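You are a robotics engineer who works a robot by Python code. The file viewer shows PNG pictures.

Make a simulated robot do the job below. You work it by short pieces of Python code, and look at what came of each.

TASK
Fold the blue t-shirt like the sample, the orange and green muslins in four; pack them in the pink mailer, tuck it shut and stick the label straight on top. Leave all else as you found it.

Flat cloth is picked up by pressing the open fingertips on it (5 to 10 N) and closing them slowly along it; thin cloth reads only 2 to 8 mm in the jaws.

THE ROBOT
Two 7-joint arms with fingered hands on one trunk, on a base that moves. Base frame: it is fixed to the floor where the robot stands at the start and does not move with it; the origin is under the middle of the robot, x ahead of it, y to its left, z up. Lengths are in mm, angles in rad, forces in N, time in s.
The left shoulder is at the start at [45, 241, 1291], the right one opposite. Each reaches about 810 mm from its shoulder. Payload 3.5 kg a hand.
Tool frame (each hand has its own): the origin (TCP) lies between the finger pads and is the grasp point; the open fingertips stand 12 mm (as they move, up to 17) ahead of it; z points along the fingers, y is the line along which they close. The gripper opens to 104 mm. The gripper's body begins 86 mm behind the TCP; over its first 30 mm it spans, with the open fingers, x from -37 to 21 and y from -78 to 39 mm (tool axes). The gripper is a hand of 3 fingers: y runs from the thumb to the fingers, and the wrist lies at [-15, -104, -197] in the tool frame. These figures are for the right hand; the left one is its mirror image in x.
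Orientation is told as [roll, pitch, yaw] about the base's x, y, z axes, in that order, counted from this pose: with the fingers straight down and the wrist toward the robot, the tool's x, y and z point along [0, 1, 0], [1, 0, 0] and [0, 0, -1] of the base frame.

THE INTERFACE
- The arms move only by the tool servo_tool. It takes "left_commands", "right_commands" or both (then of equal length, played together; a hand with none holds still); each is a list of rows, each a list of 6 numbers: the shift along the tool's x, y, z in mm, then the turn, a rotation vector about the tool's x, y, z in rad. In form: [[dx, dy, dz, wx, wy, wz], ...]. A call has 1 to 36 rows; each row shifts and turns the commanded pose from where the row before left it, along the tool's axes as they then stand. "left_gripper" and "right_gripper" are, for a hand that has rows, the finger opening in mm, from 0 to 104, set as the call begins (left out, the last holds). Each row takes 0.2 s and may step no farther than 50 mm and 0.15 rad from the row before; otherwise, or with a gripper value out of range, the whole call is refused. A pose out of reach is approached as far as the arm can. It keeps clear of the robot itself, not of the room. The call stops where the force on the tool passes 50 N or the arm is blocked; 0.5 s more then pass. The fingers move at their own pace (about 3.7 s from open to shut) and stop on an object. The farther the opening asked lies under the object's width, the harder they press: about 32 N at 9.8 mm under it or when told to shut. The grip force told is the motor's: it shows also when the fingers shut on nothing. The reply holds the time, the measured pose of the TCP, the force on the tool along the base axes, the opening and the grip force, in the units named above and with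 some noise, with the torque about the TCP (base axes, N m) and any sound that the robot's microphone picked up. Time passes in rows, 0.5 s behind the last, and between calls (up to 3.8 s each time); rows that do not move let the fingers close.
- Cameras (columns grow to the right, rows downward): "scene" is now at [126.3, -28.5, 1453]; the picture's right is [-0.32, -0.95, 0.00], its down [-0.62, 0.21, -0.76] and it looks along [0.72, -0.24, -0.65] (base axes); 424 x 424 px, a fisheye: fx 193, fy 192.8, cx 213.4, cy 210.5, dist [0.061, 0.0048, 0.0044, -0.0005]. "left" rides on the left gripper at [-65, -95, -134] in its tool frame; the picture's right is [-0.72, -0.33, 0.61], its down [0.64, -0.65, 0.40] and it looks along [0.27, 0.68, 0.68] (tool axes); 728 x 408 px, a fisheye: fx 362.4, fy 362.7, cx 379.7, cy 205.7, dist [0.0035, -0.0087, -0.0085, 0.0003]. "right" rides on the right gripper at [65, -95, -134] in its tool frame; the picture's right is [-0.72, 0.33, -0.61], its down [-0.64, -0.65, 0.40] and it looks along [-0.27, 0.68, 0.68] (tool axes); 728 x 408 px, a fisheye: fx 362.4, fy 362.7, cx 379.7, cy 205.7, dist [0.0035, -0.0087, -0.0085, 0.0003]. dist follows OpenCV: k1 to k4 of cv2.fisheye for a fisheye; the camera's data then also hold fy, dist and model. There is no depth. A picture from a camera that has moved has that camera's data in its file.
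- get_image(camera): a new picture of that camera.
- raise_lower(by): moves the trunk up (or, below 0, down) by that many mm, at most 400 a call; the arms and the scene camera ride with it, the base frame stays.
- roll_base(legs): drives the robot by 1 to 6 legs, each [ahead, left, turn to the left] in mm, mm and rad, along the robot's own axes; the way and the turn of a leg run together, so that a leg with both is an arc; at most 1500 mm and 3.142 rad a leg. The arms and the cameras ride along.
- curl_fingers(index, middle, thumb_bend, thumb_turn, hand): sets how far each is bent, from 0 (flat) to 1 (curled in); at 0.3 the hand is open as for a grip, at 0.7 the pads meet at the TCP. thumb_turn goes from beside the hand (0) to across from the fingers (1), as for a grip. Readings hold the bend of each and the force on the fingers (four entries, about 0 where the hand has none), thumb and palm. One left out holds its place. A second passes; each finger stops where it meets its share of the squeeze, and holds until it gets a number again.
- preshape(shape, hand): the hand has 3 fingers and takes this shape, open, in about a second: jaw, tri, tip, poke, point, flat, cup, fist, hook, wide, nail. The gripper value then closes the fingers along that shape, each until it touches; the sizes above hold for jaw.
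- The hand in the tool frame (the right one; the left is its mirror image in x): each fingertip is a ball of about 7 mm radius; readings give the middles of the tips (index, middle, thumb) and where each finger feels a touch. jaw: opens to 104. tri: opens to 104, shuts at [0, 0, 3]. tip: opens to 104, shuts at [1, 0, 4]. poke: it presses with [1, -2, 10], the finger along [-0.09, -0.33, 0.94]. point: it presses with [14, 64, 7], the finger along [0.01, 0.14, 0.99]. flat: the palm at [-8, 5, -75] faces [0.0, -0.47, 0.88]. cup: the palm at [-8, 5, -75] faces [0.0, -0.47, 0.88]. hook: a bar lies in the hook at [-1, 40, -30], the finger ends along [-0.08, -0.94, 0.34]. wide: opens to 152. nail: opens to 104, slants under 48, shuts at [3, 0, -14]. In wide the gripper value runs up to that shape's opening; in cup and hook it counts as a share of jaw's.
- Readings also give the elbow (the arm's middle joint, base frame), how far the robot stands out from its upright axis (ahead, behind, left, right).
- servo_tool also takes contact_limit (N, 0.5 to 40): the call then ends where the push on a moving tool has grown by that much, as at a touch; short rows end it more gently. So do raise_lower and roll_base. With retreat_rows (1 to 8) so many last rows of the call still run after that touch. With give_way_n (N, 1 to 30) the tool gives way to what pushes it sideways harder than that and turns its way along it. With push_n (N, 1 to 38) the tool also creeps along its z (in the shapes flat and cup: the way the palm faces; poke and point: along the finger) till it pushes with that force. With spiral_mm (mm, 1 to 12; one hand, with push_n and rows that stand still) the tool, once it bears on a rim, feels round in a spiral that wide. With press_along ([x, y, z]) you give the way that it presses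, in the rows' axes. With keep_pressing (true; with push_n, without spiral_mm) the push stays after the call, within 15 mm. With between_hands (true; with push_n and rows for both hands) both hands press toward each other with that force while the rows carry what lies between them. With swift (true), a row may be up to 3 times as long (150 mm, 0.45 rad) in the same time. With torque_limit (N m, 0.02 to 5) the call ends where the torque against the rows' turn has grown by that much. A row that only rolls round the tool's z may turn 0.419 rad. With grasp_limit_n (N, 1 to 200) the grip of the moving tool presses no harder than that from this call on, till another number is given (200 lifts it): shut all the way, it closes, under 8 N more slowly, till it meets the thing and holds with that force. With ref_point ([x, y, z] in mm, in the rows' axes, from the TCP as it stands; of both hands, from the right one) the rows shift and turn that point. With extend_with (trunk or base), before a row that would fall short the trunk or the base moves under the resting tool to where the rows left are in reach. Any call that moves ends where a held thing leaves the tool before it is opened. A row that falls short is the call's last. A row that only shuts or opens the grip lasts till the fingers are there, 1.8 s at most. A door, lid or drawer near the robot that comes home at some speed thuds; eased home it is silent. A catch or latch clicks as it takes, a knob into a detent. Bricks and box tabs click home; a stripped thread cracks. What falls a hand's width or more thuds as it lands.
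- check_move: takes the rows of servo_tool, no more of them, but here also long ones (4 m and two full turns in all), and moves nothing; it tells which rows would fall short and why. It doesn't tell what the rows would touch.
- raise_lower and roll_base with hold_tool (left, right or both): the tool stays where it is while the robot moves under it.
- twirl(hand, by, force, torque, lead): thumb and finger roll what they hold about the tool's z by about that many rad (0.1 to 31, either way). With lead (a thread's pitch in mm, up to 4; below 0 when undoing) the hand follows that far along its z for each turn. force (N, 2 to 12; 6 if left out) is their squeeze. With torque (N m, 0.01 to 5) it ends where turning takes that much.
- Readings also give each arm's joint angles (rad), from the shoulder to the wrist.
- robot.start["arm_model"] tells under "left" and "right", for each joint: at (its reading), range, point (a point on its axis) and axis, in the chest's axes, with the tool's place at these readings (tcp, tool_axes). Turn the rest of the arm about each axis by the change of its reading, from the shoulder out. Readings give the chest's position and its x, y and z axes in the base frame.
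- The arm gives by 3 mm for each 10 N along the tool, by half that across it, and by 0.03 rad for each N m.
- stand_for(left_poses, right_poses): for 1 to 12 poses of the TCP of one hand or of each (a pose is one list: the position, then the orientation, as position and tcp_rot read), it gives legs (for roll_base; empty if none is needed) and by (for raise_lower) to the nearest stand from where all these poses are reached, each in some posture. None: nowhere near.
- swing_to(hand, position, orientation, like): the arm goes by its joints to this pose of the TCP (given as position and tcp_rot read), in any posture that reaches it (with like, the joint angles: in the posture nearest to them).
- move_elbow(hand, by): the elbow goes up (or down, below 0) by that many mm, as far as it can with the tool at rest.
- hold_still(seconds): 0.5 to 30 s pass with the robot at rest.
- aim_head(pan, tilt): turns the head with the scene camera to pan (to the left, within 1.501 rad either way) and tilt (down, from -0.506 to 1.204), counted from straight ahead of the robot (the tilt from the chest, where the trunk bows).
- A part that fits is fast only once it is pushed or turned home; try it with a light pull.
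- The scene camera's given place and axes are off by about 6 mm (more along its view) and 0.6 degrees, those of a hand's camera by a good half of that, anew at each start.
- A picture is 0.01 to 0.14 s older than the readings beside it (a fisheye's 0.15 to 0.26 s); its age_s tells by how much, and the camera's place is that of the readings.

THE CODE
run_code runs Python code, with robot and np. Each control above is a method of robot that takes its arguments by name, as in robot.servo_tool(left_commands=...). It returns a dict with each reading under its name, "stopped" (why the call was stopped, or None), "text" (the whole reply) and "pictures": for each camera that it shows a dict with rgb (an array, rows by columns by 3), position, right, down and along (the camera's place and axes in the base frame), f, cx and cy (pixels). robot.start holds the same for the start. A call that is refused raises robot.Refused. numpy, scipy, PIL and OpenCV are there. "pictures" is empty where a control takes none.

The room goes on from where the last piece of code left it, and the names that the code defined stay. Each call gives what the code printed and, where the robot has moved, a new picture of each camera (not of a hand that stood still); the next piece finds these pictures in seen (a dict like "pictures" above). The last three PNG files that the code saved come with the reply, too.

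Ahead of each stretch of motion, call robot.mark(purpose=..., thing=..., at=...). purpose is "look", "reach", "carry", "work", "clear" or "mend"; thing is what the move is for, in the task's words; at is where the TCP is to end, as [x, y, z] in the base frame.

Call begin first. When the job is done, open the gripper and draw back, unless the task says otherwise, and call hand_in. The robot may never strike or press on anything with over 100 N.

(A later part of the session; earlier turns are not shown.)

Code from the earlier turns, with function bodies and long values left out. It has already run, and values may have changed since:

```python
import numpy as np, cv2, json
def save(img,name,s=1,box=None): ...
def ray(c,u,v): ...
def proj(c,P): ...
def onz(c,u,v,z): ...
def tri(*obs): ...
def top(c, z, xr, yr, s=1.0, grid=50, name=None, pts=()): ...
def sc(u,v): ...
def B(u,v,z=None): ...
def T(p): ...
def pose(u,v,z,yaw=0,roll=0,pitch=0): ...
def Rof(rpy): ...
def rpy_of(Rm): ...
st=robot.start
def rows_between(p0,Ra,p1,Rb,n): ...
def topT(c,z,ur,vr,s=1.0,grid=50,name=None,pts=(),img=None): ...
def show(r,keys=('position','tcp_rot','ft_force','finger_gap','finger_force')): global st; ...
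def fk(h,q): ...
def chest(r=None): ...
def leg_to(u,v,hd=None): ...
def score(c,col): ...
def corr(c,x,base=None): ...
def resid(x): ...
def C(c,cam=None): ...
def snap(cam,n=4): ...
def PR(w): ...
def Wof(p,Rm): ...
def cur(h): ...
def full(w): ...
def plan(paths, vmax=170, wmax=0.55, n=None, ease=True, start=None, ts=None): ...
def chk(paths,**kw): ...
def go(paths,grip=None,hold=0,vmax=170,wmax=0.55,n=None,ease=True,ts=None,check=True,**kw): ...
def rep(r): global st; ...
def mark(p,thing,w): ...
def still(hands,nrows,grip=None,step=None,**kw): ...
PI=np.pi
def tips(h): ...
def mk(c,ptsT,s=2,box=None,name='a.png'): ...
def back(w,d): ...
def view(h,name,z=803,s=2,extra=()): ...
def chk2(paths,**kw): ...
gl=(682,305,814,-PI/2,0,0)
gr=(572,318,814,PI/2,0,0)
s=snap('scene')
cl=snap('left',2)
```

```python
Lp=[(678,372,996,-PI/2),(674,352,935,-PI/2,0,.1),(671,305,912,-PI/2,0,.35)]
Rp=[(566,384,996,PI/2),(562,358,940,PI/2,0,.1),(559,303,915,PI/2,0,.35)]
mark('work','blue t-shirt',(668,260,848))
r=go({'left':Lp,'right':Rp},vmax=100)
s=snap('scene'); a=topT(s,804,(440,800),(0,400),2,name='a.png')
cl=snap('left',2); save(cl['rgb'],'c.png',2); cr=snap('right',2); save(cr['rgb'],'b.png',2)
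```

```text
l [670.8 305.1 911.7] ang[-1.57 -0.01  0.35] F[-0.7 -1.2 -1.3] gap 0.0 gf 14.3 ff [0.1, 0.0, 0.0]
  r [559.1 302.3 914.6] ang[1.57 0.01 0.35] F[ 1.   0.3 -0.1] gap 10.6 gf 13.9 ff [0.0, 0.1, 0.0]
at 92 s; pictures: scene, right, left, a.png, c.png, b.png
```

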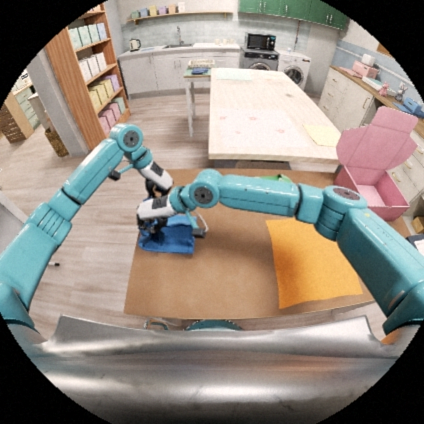

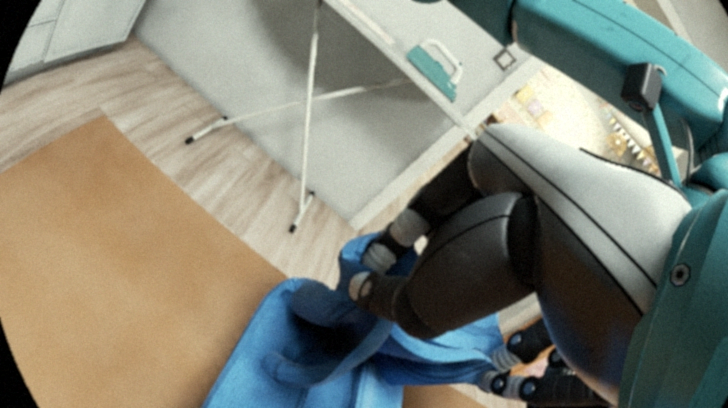

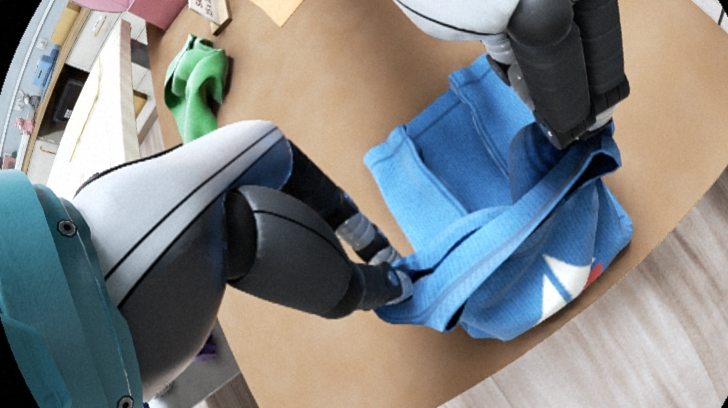

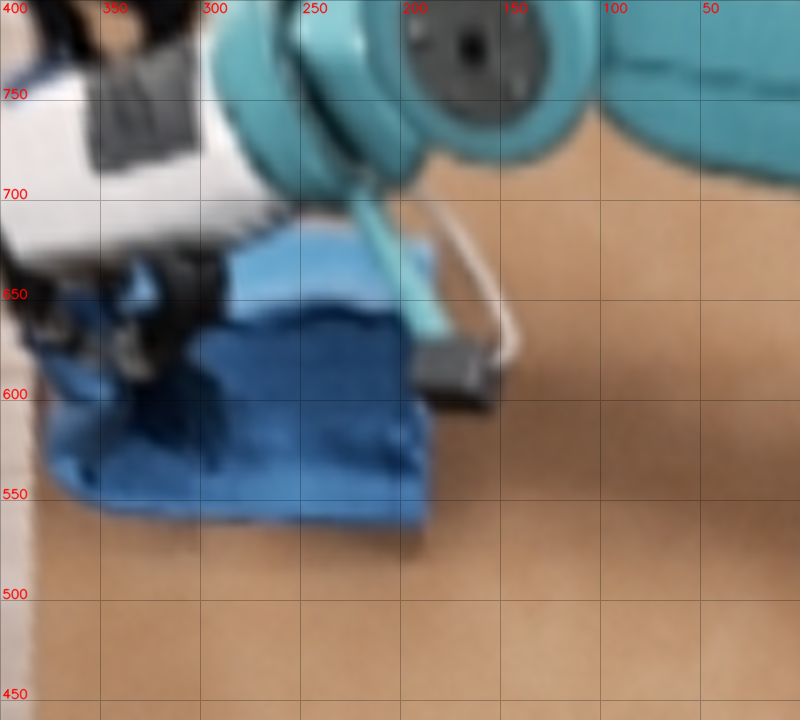

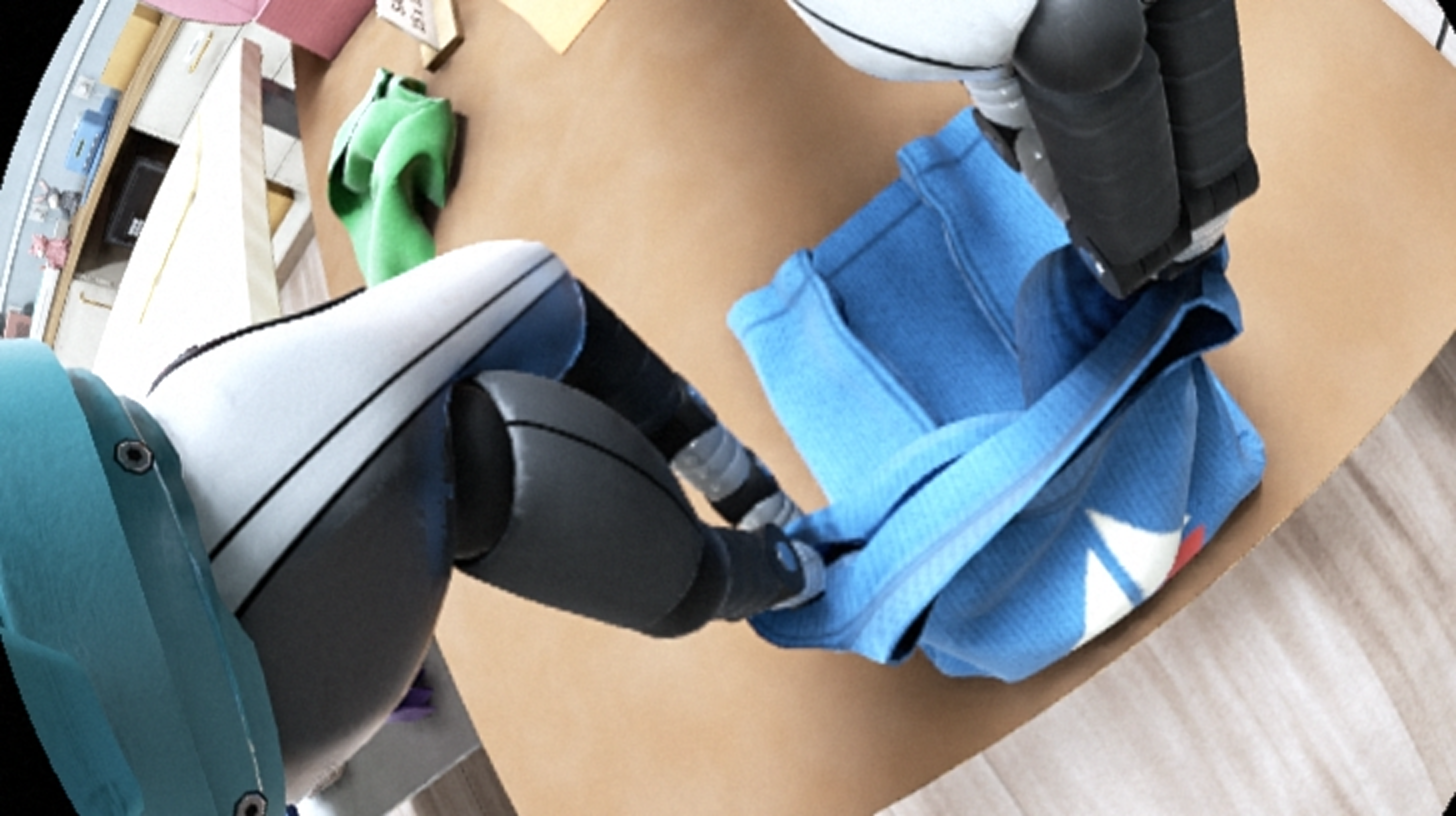

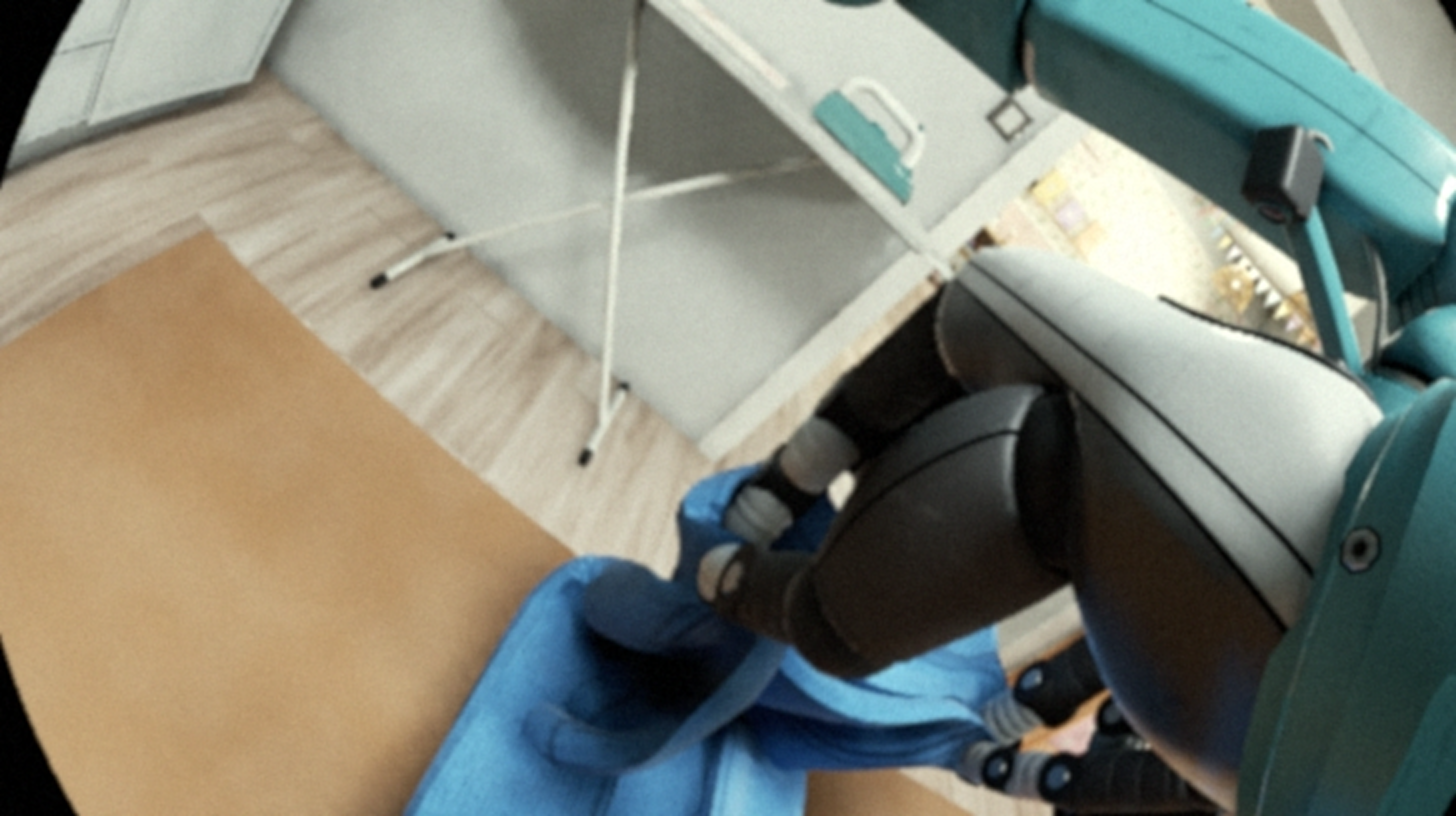

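```python
r=go({'left':[(669,272,885,-PI/2,0,.52),(668,252,850,-PI/2,0,.65)],'right':[(557,265,886,PI/2,0,.5),(556,243,850,PI/2,0,.62)]},vmax=80)
s=snap('scene'); a=topT(s,810,(440,800),(0,400),2,name='a.png')
cl=snap('left',2); save(cl['rgb'],'c.png',2); cr=snap('right',2); save(cr['rgb'],'b.png',2)
```

```text
l [668.4 252.  849.8] ang[-1.57  0.01  0.64] F[-0.8 -1.7 -0.9] gap 0.0 gf 14.4 ff [0.0, 0.1, 0.0]
  r [556.3 243.1 850. ] ang[ 1.57 -0.    0.62] F[ 1.5  0.  -0.1] gap 10.6 gf 14.1 ff [0.0, 0.0, 0.0]
at 99 s; pictures: scene, right, left, a.png, c.png, b.png
```

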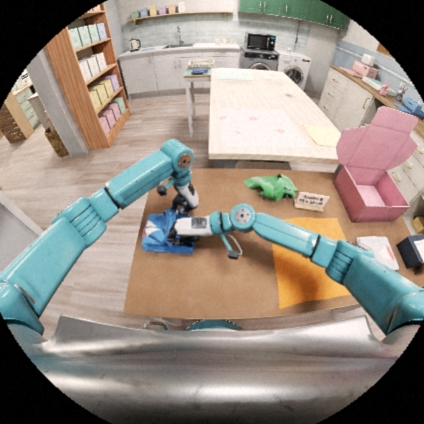

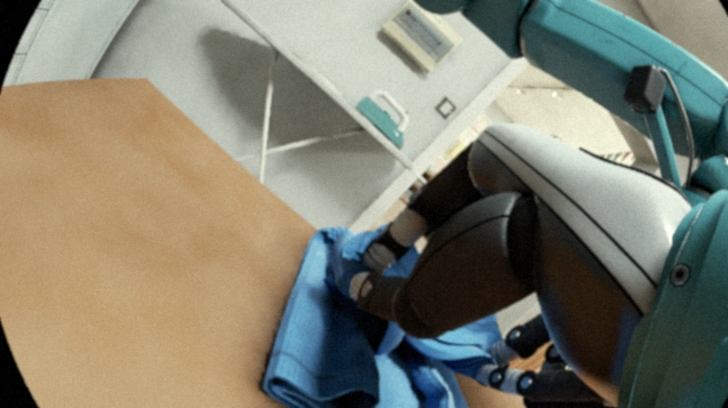

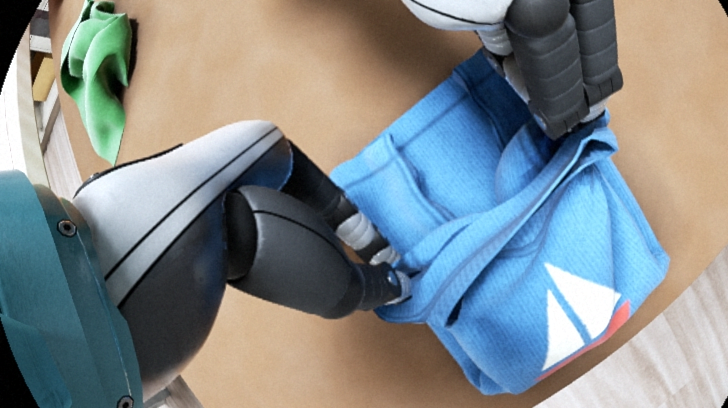

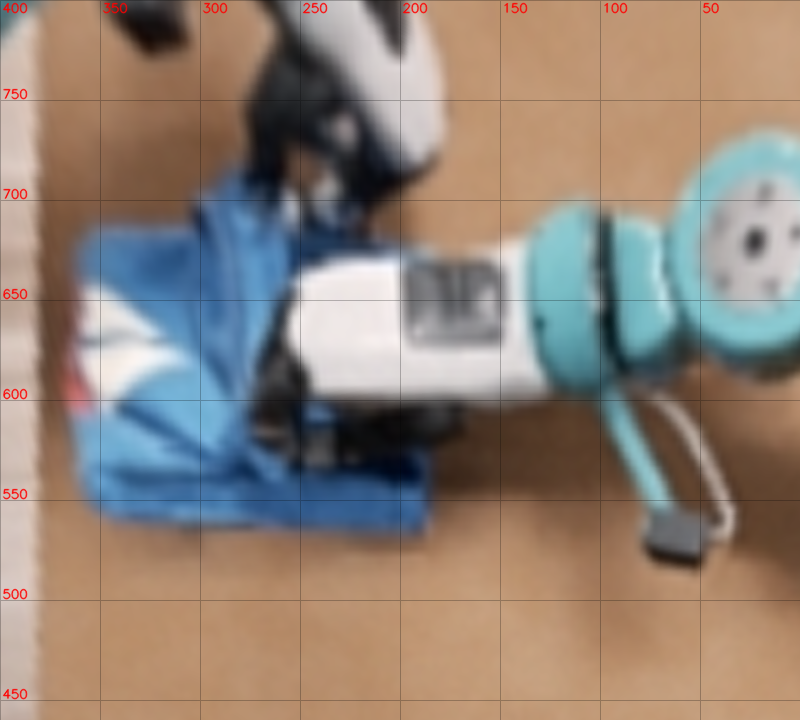

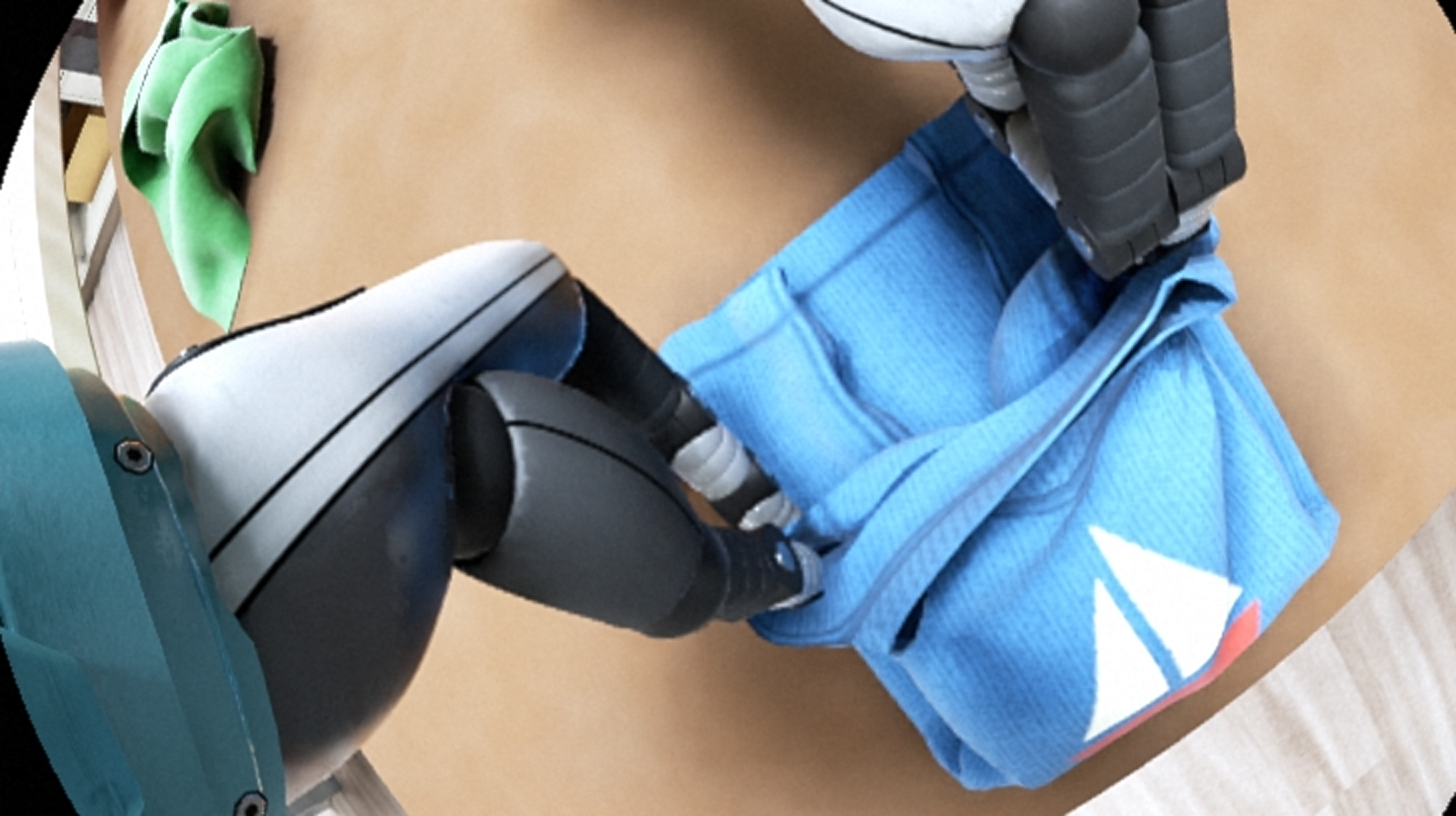

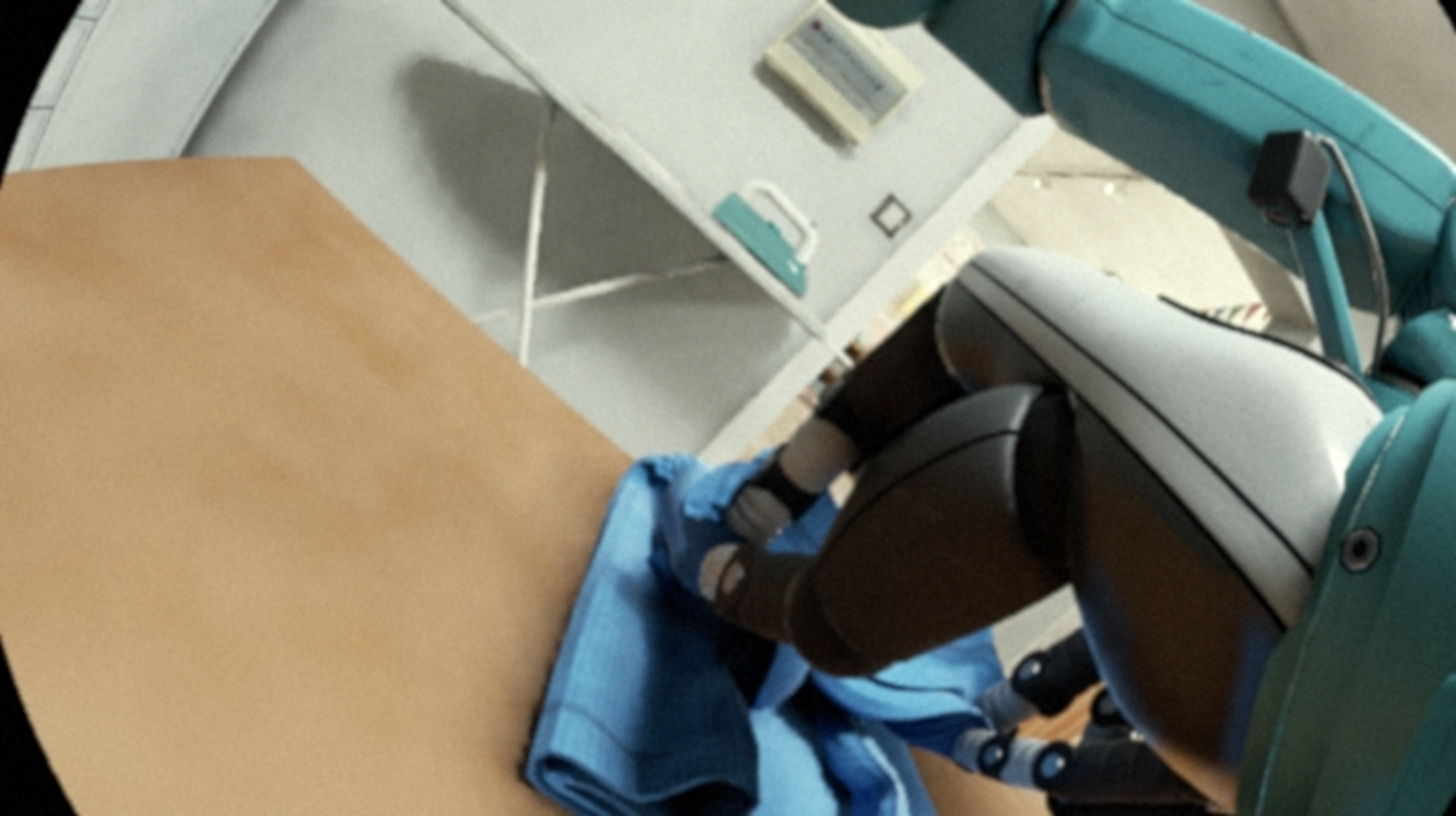

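```python
r=go({'left':[(668,247,842,-PI/2,0,.68)],'right':[(556,238,843,PI/2,0,.64)]},vmax=50,n=3)
mark('clear','blue t-shirt',(668,170,860))
r=still(['left','right'],3,grip={'left':18,'right':22})
save(snap('left',2)['rgb'],'b.png',2)
r=go({'left':[(668,215,838,-PI/2,0,.4),(668,175,840,-PI/2,0,.15),(668,160,860,-PI/2,0,0)],'right':[(556,205,838,PI/2,0,.4),(556,168,840,PI/2,0,.15),(556,150,860,PI/2,0,0)]},vmax=70)
s=snap('scene'); a=topT(s,815,(440,800),(0,400),2,name='a.png')
cl=snap('left',2); save(cl['rgb'],'c.png',2); cr=snap('right',2)
```

```text
l [668.5 247.  841.7] ang[-1.57 -0.    0.69] F[-1.5 -1.3 -1.3] gap 0.0 gf 13.8 ff [0.1, 0.0, 0.0]
  r [556.2 238.2 842.9] ang[ 1.57 -0.    0.64] F[ 1.3  0.1 -0.2] gap 10.6 gf 13.9 ff [0.0, 0.0, 0.0]
  l [668.5 247.1 841.7] ang[-1.57 -0.    0.69] F[-1.7 -1.  -1.4] gap 20.1 gf 0.0 ff [0.1, 0.0, 0.1]
  r [556.2 238.2 843. ] ang[ 1.57 -0.    0.64] F[ 1.3  0.3 -0.2] gap 20.9 gf 0.2 ff [0.0, 0.0, 0.1]
  l [667.4 160.2 860.4] ang[-1.57  0.   -0.  ] F[-0.7  0.1 -0.2] gap 20.1 gf 0.0 ff [0.0, 0.0, 0.0]
  r [555.5 150.3 859.7] ang[ 1.57 -0.    0.01] F[ 0.   0.  -0.4] gap 20.9 gf 0.1 ff [0.0, 0.1, 0.1]
at 104 s; pictures: scene, right, left, b.png, a.png, c.png
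```

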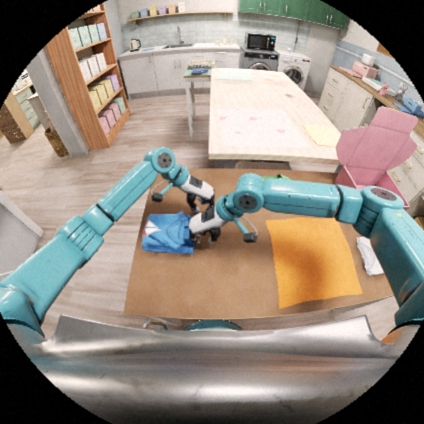

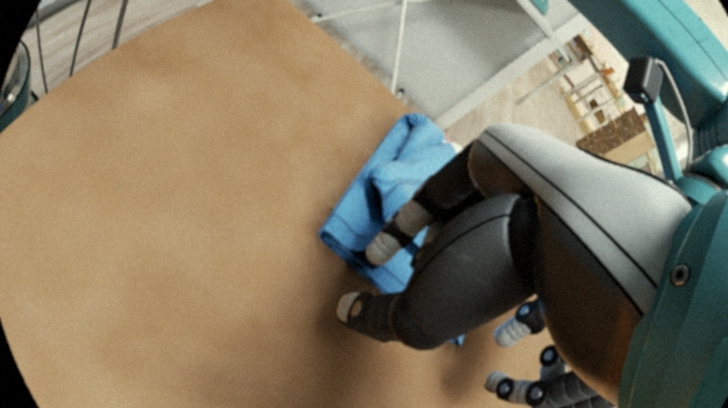

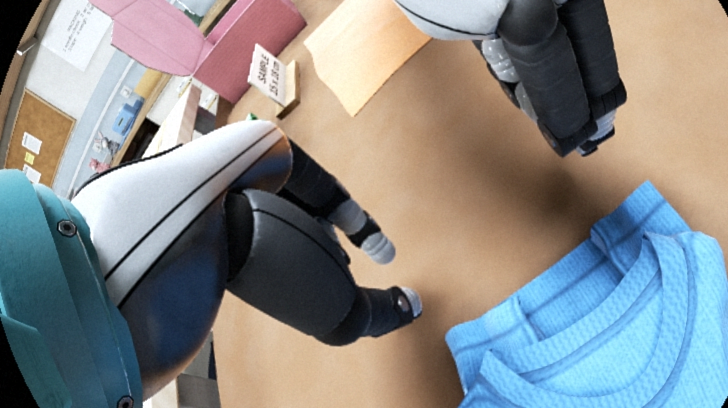

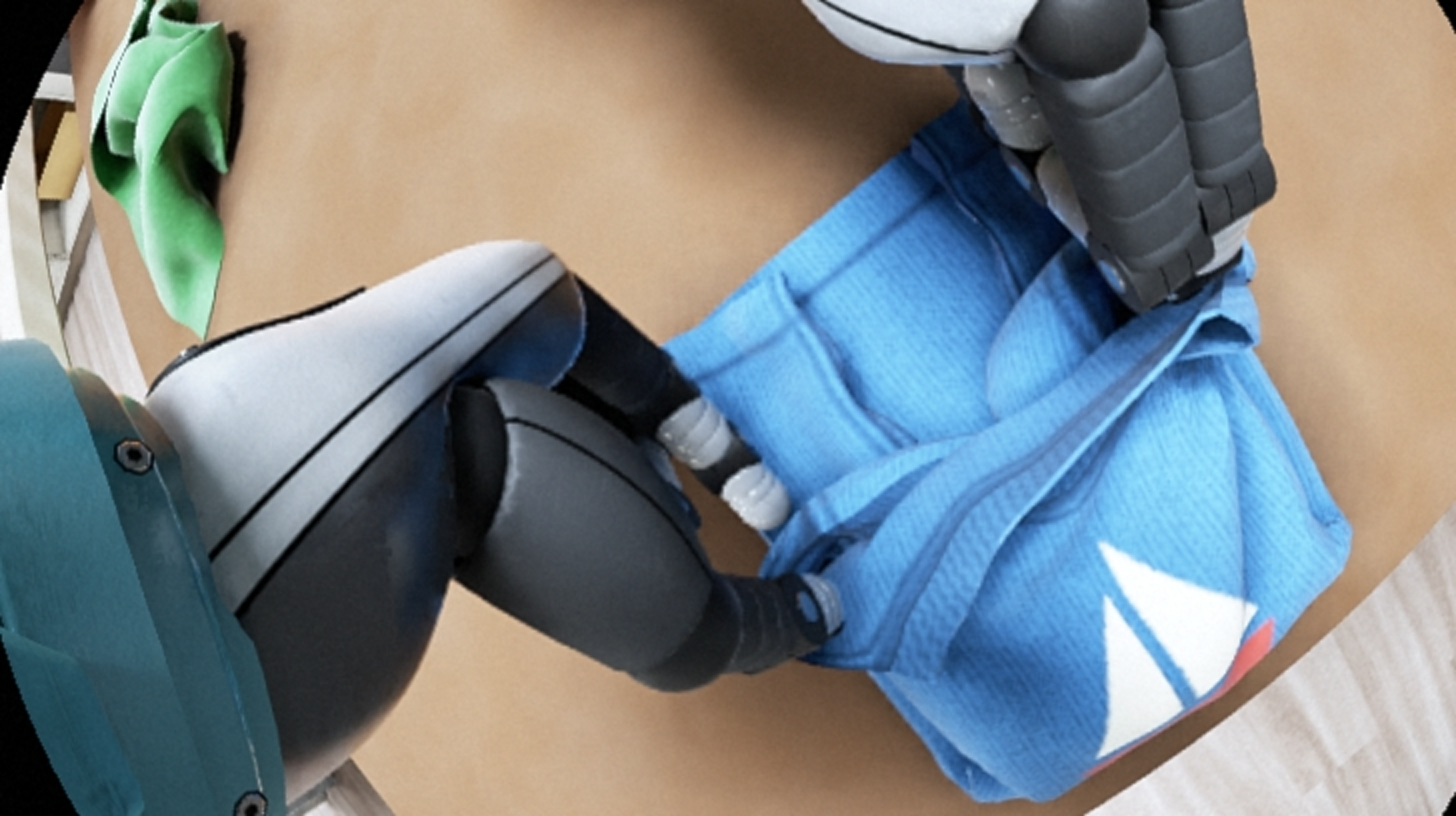

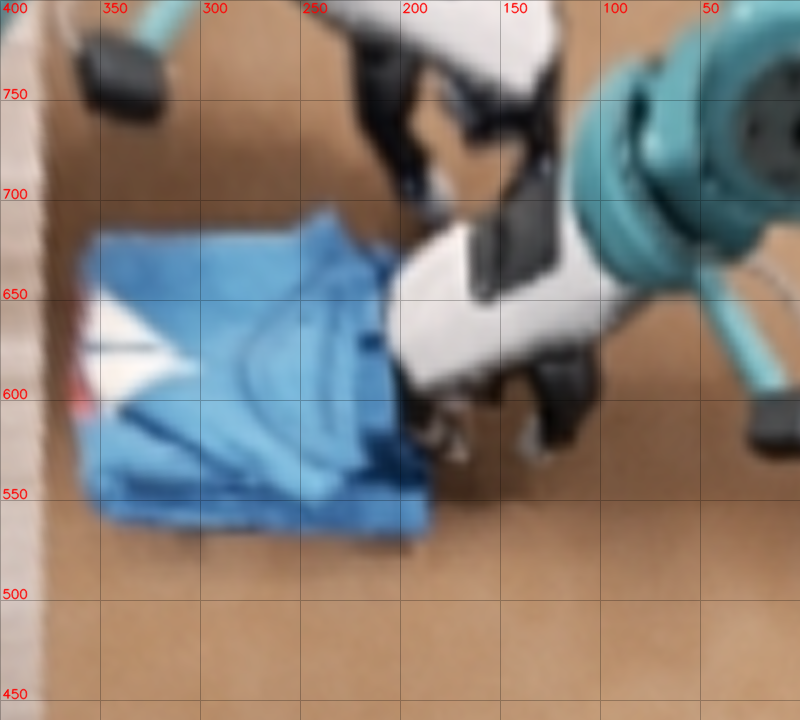

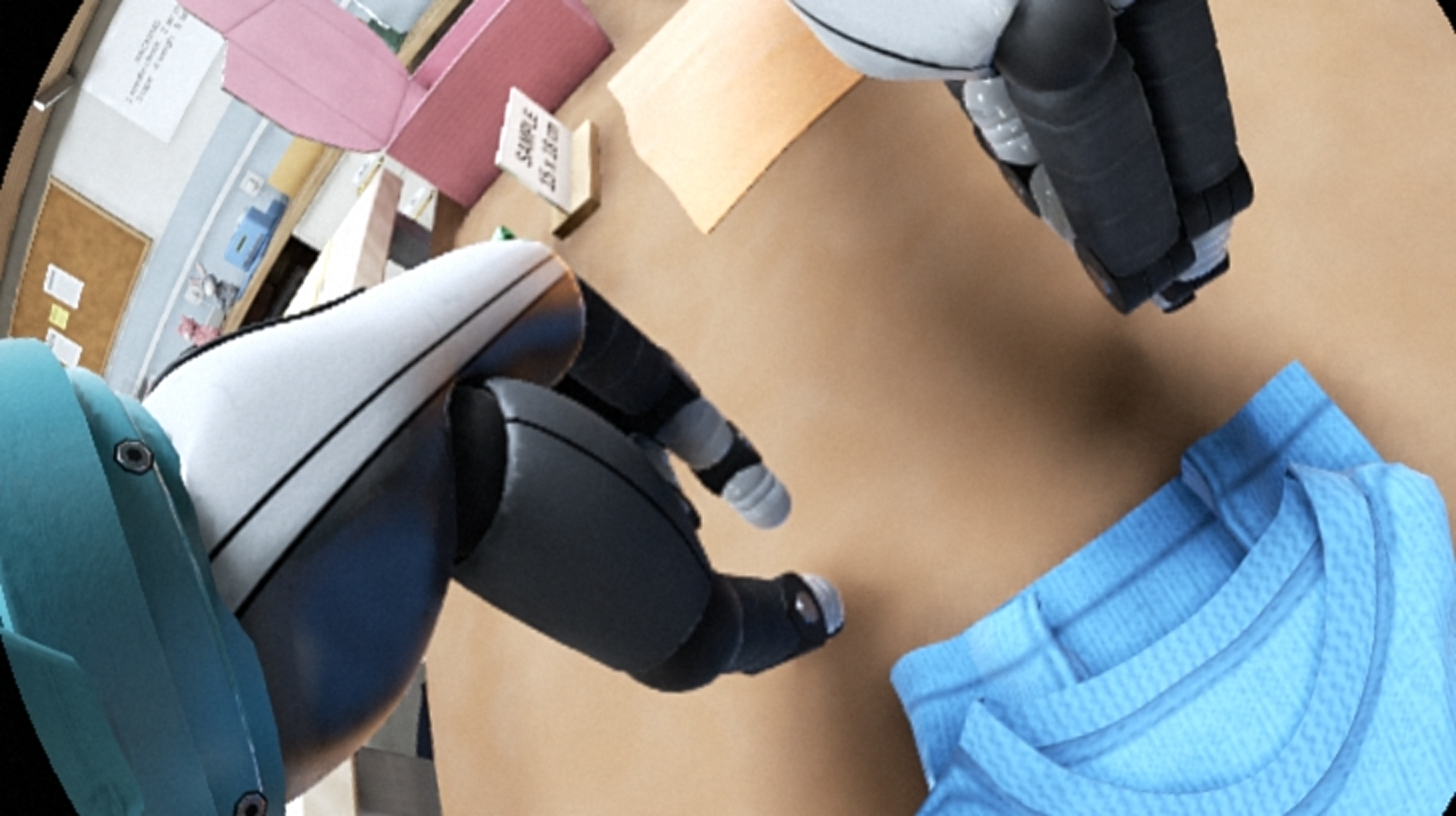

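```python
u0,v0=T(st['robot x, y, heading'])[:2]; print(u0,v0)
def shift(P,du,dv): return [tuple(np.r_[p[0]+du,p[1]+dv,p[2:]]) for p in P]
for U0,V0 in [(150,-210),(120,-210),(100,-230),(150,-250),(120,-250)]:
  for yl in(-PI/2,-1.25):
    Lp=[(654,-86,850,yl),(654,-86,813,yl),(654,-120,900,yl),(655,-212,935,yl,0,.2),(657,-290,895,yl,0,.4),(658,-322,825,yl,0,.5),(658,-385,825,yl,0,.0)]
    Rp=[(371,-88,850,PI/2),(371,-88,813,PI/2),(372,-120,900,PI/2),(374,-212,935,PI/2,0,.2),(376,-290,895,PI/2,0,.4),(378,-322,825,PI/2,0,.5),(378,-385,825,PI/2,0,0)]
    print(U0,V0,yl,end=' '); chk2({'left':shift(Lp,u0-U0,v0-V0),'right':shift(Rp,u0-U0,v0-V0)})
```

```text
156.24759975777184 121.19277028740262
150 -210 -1.5707963267948966 25 ['left hand would fall short: row 18, 19, 20 (row 18: joint 2 at its end (1 is at the shoulder); short by 5.0 mm and 0.017 rad; the last pose is in reach with the trunk moved by -150.0 mm; with extend_with the robot looks for a place from which the rows are in reach)', "right hand would fall short: row 5, 6, 7, 10, 11, 12 (row 5: the arm would meet the robot's body; short by 13.0 mm and 0.0 rad; another posture of the arm reaches the last pose; with extend_with the robot looks for a place from which the rows are in reach)"]
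150 -210 -1.25 25 ['left hand would fall short: row 19, 20 (row 19: joint 2 at its end (1 is at the shoulder); short by 5.0 mm and 0.0 rad; the last pose is in reach with the trunk moved by -150.0 mm; with extend_with the robot looks for a place from which the rows are in reach)', "right hand would fall short: row 5, 6, 7, 10, 11, 12 (row 5: the arm would meet the robot's body; short by 13.0 mm and 0.0 rad; another posture of the arm reaches the last pose; with extend_with the robot looks for a place from which the rows are in reach)"]
120 -210 -1.5707963267948966 24 ['left hand would fall short: row 16, 17, 18, 19 (row 16: joint 2 at its end (1 is at the shoulder); short by 4.0 mm and 0.017 rad; the last pose is in reach with the trunk moved by -200.0 mm; with extend_with the robot looks for a place from which the rows are in reach)', "right hand would fall short: row 9, 10, 11, 12 (row 9: the arm would meet the robot's body; short by 8.0 mm and 0.0 rad; another posture of the arm reaches the last pose; with extend_with the robot looks for a place from which the rows are in reach)"]
120 -210 -1.25 24 ['left hand would fall short: row 18, 19 (row 18: joint 2 at its end (1 is at the shoulder); short by 35.0 mm and 0.035 rad; the last pose is in reach with the trunk moved by -150.0 mm; with extend_with the robot looks for a place from which the rows are in reach)', "right hand would fall short: row 9, 10, 11, 12 (row 9: the arm would meet the robot's body; short by 8.0 mm and 0.0 rad; another posture of the arm reaches the last pose; with extend_with the robot looks for a place from which the rows are in reach)"]
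100 -230 -1.5707963267948966 24 ['left hand would fall short: row 16, 17, 18, 19 (row 16: joint 2 at its end (1 is at the shoulder); short by 15.0 mm and 0.035 rad; the last pose is in reach with the trunk moved by -200.0 mm; with extend_with the robot looks for a place from which the rows are in reach)']
100 -230 -1.25 24 ['left hand would fall short: row 17, 18, 19 (row 17: joint 2 at its end (1 is at the shoulder); short by 5.0 mm and 0.017 rad; the last pose is in reach with the trunk moved by -150.0 mm; with extend_with the robot looks for a place from which the rows are in reach)']
150 -250 -1.5707963267948966 26 ['left hand would fall short: row 21 (row 21: joint 2 at its end (1 is at the shoulder); short by 13.0 mm and 0.0 rad; another posture of the arm reaches the last pose; with extend_with the robot looks for a place from which the rows are in reach)', "right hand would fall short: row 6, 7, 8, 11, 12, 13, 14, 15 (row 6: the arm would meet the robot's body; short by 23.0 mm and 0.0 rad; another posture of the arm reaches the last pose; with extend_with the robot looks for a place from which the rows are in reach)"]
150 -250 -1.25 26 ["right hand would fall short: row 6, 7, 8, 11, 12, 13, 14, 15 (row 6: the arm would meet the robot's body; short by 23.0 mm and 0.0 rad; another posture of the arm reaches the last pose; with extend_with the robot looks for a place from which the rows are in reach)"]
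120 -250 -1.5707963267948966 24 ['left hand would fall short: row 18, 19 (row 18: joint 2 at its end (1 is at the shoulder); short by 36.0 mm and 0.035 rad; the last pose is in reach with the trunk moved by -150.0 mm; with extend_with the robot looks for a place from which the rows are in reach)', "right hand would fall short: row 10, 11, 12, 13, 14, 15 (row 10: the arm would meet the robot's body; short by 23.0 mm and 0.0 rad; another posture of the arm reaches the last pose; with extend_with the robot looks for a place from which the rows are in reach)"]
120 -250 -1.25 24 ['left hand would fall short: row 19 (row 19: joint 2 at its end (1 is at the shoulder); short by 6.0 mm and 0.0 rad; another posture of the arm reaches the last pose; with extend_with the robot looks for a place from which the rows are in reach)', "right hand would fall short: row 10, 11, 12, 13, 14, 15 (row 10: the arm would meet the robot's body; short by 23.0 mm and 0.0 rad; another posture of the arm reaches the last pose; with extend_with the robot looks for a place from which the rows are in reach)"]
at 104 s; pictures: scene
```

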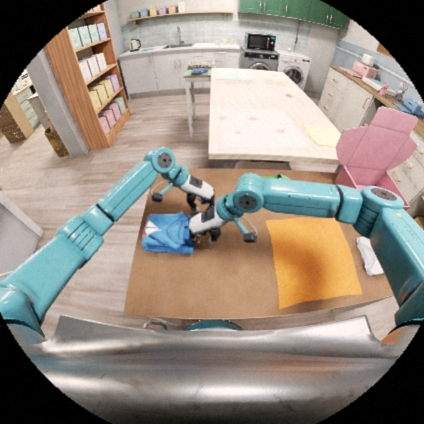

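```python
import re
def chk3(paths,**kw):
    rows,pts=plan(paths,**kw)
    if len(next(iter(rows.values())))>36: rows,pts=plan(paths,**{**kw,'n':36})
    t=robot.check_move(**{h+'_commands':rows[h] for h in rows})['text']
    out=[]
    for l in t.split('\n'):
        m=re.match(r'(\w+) hand would fall short: row ([\d, ]+) \(row (\d+): (.*?); short by (.*?);',l)
        if m: h=m[1]; out.append(f"{h} rows {m[2]} at {pts[h][int(m[3])].round(1).tolist()} {m[4][:32]} {m[5]}")
        elif 'fall short' in l: out.append(l)
    return out or 'ok'
for U0,V0 in [(100,-260),(100,-290),(80,-260),(80,-290),(60,-280)]:
  for yl in(-1.25,-.9):
    Lp=[(654,-86,850,yl),(654,-86,813,yl),(654,-120,890,yl),(655,-212,925,yl,0,.2),(657,-290,890,yl,0,.4),(658,-322,825,yl,0,.5),(658,-385,825,yl,0,.0)]
    Rp=[(371,-88,850,PI/2),(371,-88,813,PI/2),(372,-120,890,PI/2),(374,-212,925,PI/2,0,.2),(376,-290,890,PI/2,0,.4),(378,-322,825,PI/2,0,.5),(378,-385,825,PI/2,0,0)]
    print(U0,V0,yl,chk3({'left':shift(Lp,u0-U0,v0-V0),'right':shift(Rp,u0-U0,v0-V0)}))
  Lp=[(657,-228,850,-PI/2),(657,-228,813,-PI/2),(620,-228,890,-PI/2,-.1),(515,-228,935,-PI/2,-.3),(420,-228,890,-PI/2,-.5),(385,-228,825,-PI/2,-.7)]
  Rp=[(p[0],-345,p[2],PI/2)+tuple(p[4:]) for p in Lp]
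  print('   second',chk3({'left':shift(Lp,u0-U0,v0-V0),'right':shift(Rp,u0-U0,v0-V0)}))
```

```text
100 -260 -1.25 ['left rows 18, 19 at [714.2, 64.1, 828.7, -1.2, 0.0, 0.5] joint 2 at its end (1 is at the  11.0 mm and 0.017 rad']
100 -260 -0.9 ok
   second ok
100 -290 -1.25 ok
100 -290 -0.9 ok
   second ok
80 -260 -1.25 ['left rows 17, 18 at [734.2, 66.0, 832.1, -1.2, 0.0, 0.5] joint 2 at its end (1 is at the  37.0 mm and 0.052 rad']
80 -260 -0.9 ['left rows 21, 22 at [734.2, 57.1, 825.0, -0.9, 0.0, 0.5] joint 2 at its end (1 is at the  11.0 mm and 0.017 rad']
   second ok
80 -290 -1.25 ['left rows 18, 19 at [734.2, 95.2, 830.5, -1.2, 0.0, 0.5] joint 2 at its end (1 is at the  10.0 mm and 0.017 rad']
80 -290 -0.9 ok
   second ok
60 -280 -1.25 ['left rows 17, 18, 19 at [753.8, 96.4, 860.2, -1.2, 0.0, 0.5] the arm is stretched 22.0 mm and 0.035 rad']
60 -280 -0.9 ['left rows 21, 22 at [754.2, 77.1, 825.0, -0.9, 0.0, 0.5] joint 2 at its end (1 is at the  19.0 mm and 0.017 rad']
   second ['left rows 9, 10, 11, 12, 13, 14, 15, 16, 17, 18, 19, 20, 21, 22 at [753.2, 173.2, 813.2, -1.6, 0.0, 0.0] the arm is stretched 35.0 mm and 0.0 rad', 'right rows 9 at [753.2, 56.2, 813.2, 1.6, 0.0, 0.0] the arm is stretched 28.0 mm and 0.0 rad']
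at 104 s; pictures: scene
```

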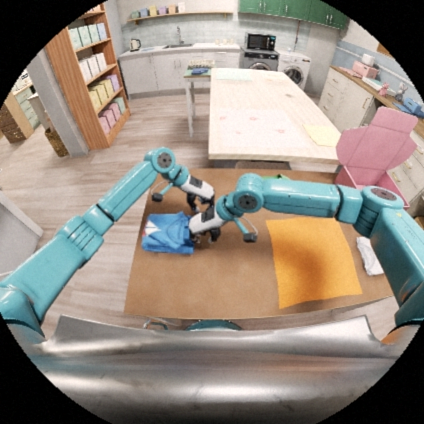

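```python
mark('reach','orange muslin',(640,-86,860))
lg=leg_to(135,-125); r=rep(robot.roll_base(legs=[lg])); print(T(st['robot x, y, heading']))
lg=leg_to(102,-288); r=rep(robot.roll_base(legs=[lg],hold_tool='both')); print(T(st['robot x, y, heading']))
s=snap('scene'); a=topT(s,803,(320,950),(-450,400),1.5,name='a.png')
```

```text
l [644.6 -90.5 860.3] ang[-1.59  0.   -0.  ] F[-0.7  0.2 -0.6] gap 20.1 gf 0.1 ff [0.1, 0.0, 0.0]
  r [532.6 -99.1 859.6] ang[ 1.55 -0.    0.01] F[ 0.1 -0.   0.1] gap 20.9 gf 0.0 ff [0.0, 0.0, 0.0]
[ 132.9225 -117.9849    0.362 ]
  l [646.4 -97.6 860.3] ang[-1.59  0.   -0.  ] F[-0.5  0.4 -0.2] gap 20.1 gf 0.1 ff [0.0, 0.0, 0.0]
  r [ 534.1 -105.6  859.3] ang[1.55 0.   0.01] F[ 0.3  0.2 -0.2] gap 20.9 gf 0.1 ff [0.1, 0.0, 0.0]
[ 100.658  -298.5126    0.366 ]
at 110 s; pictures: scene, right, left, a.png
```

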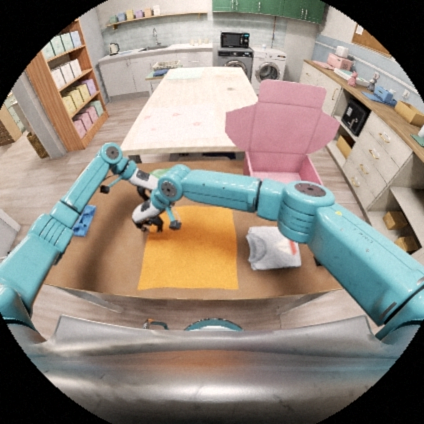

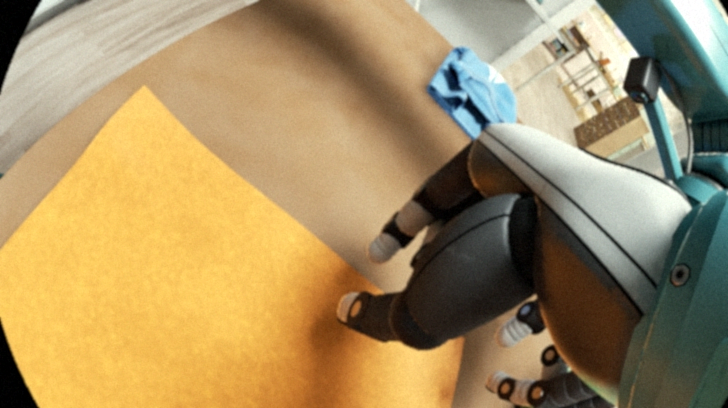

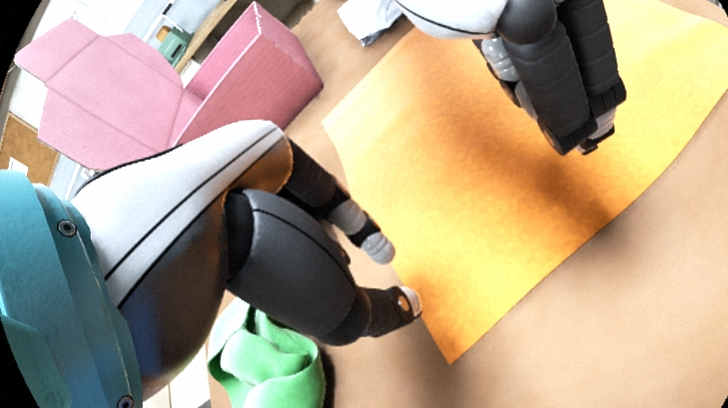

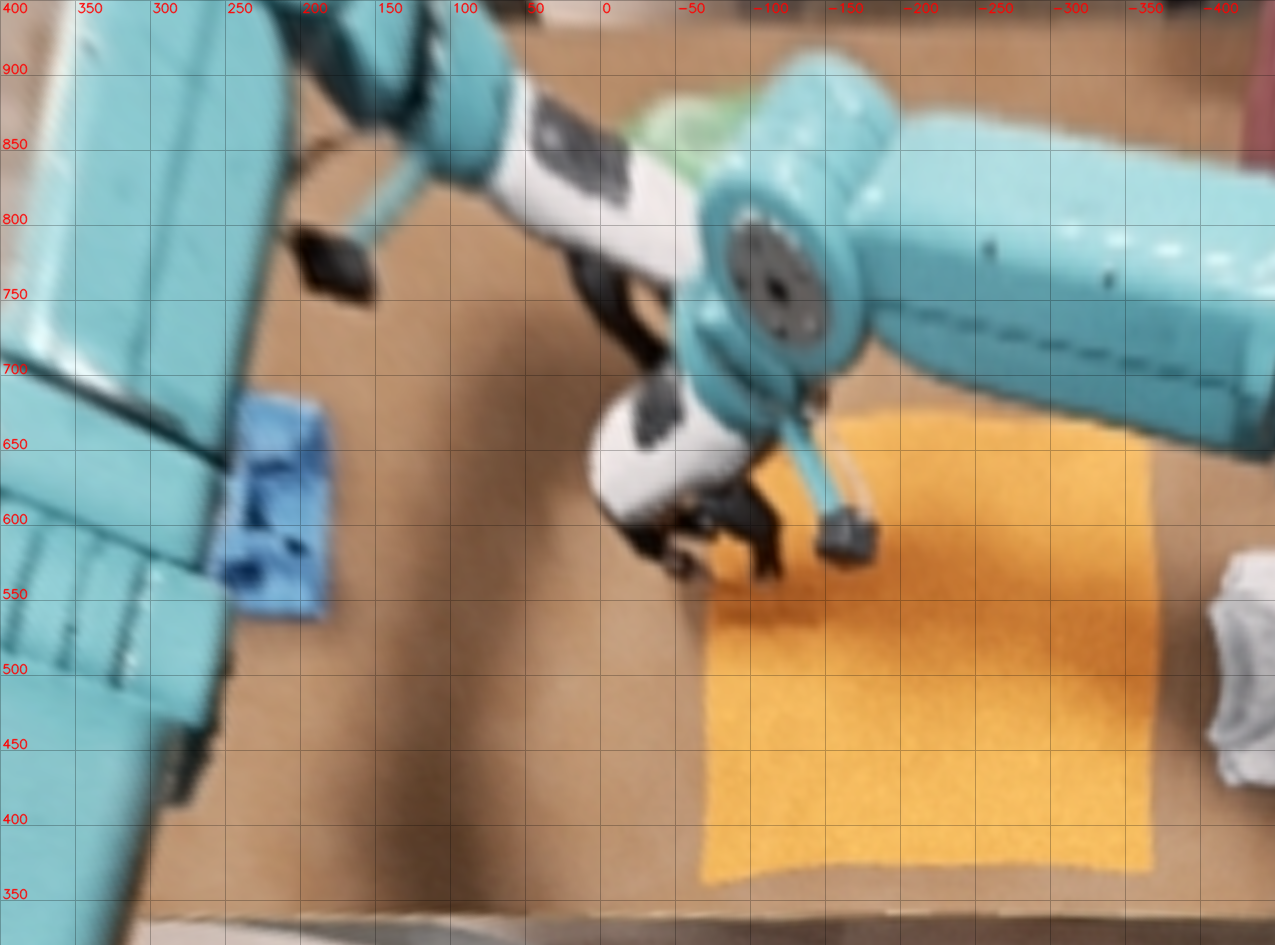

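```python
cl=snap('left',4); cr=snap('right',6)
print('near-left',T(onz(cr,145.5,85.5,802)).round(1),'far-left',T(onz(cl,450,365,802)).round(1),'far-right',T(onz(cl,321.5,122,802)).round(1))
print('near-right',T(onz(s,*proj(s,B(368,-369,803)),802)).round(1))
save(cr['rgb'],'a.png',8,(410,30,530,150))
save(cl['rgb'],'b.png',4,(0,0,340,190))
```

```text
near-left [362.5 -67.1 802. ] far-left [664.6 -59.8 802. ] far-right [ 673.7 -359.   802. ]
near-right [ 368.2 -369.1  802. ]
at 110 s; pictures: a.png, b.png
```

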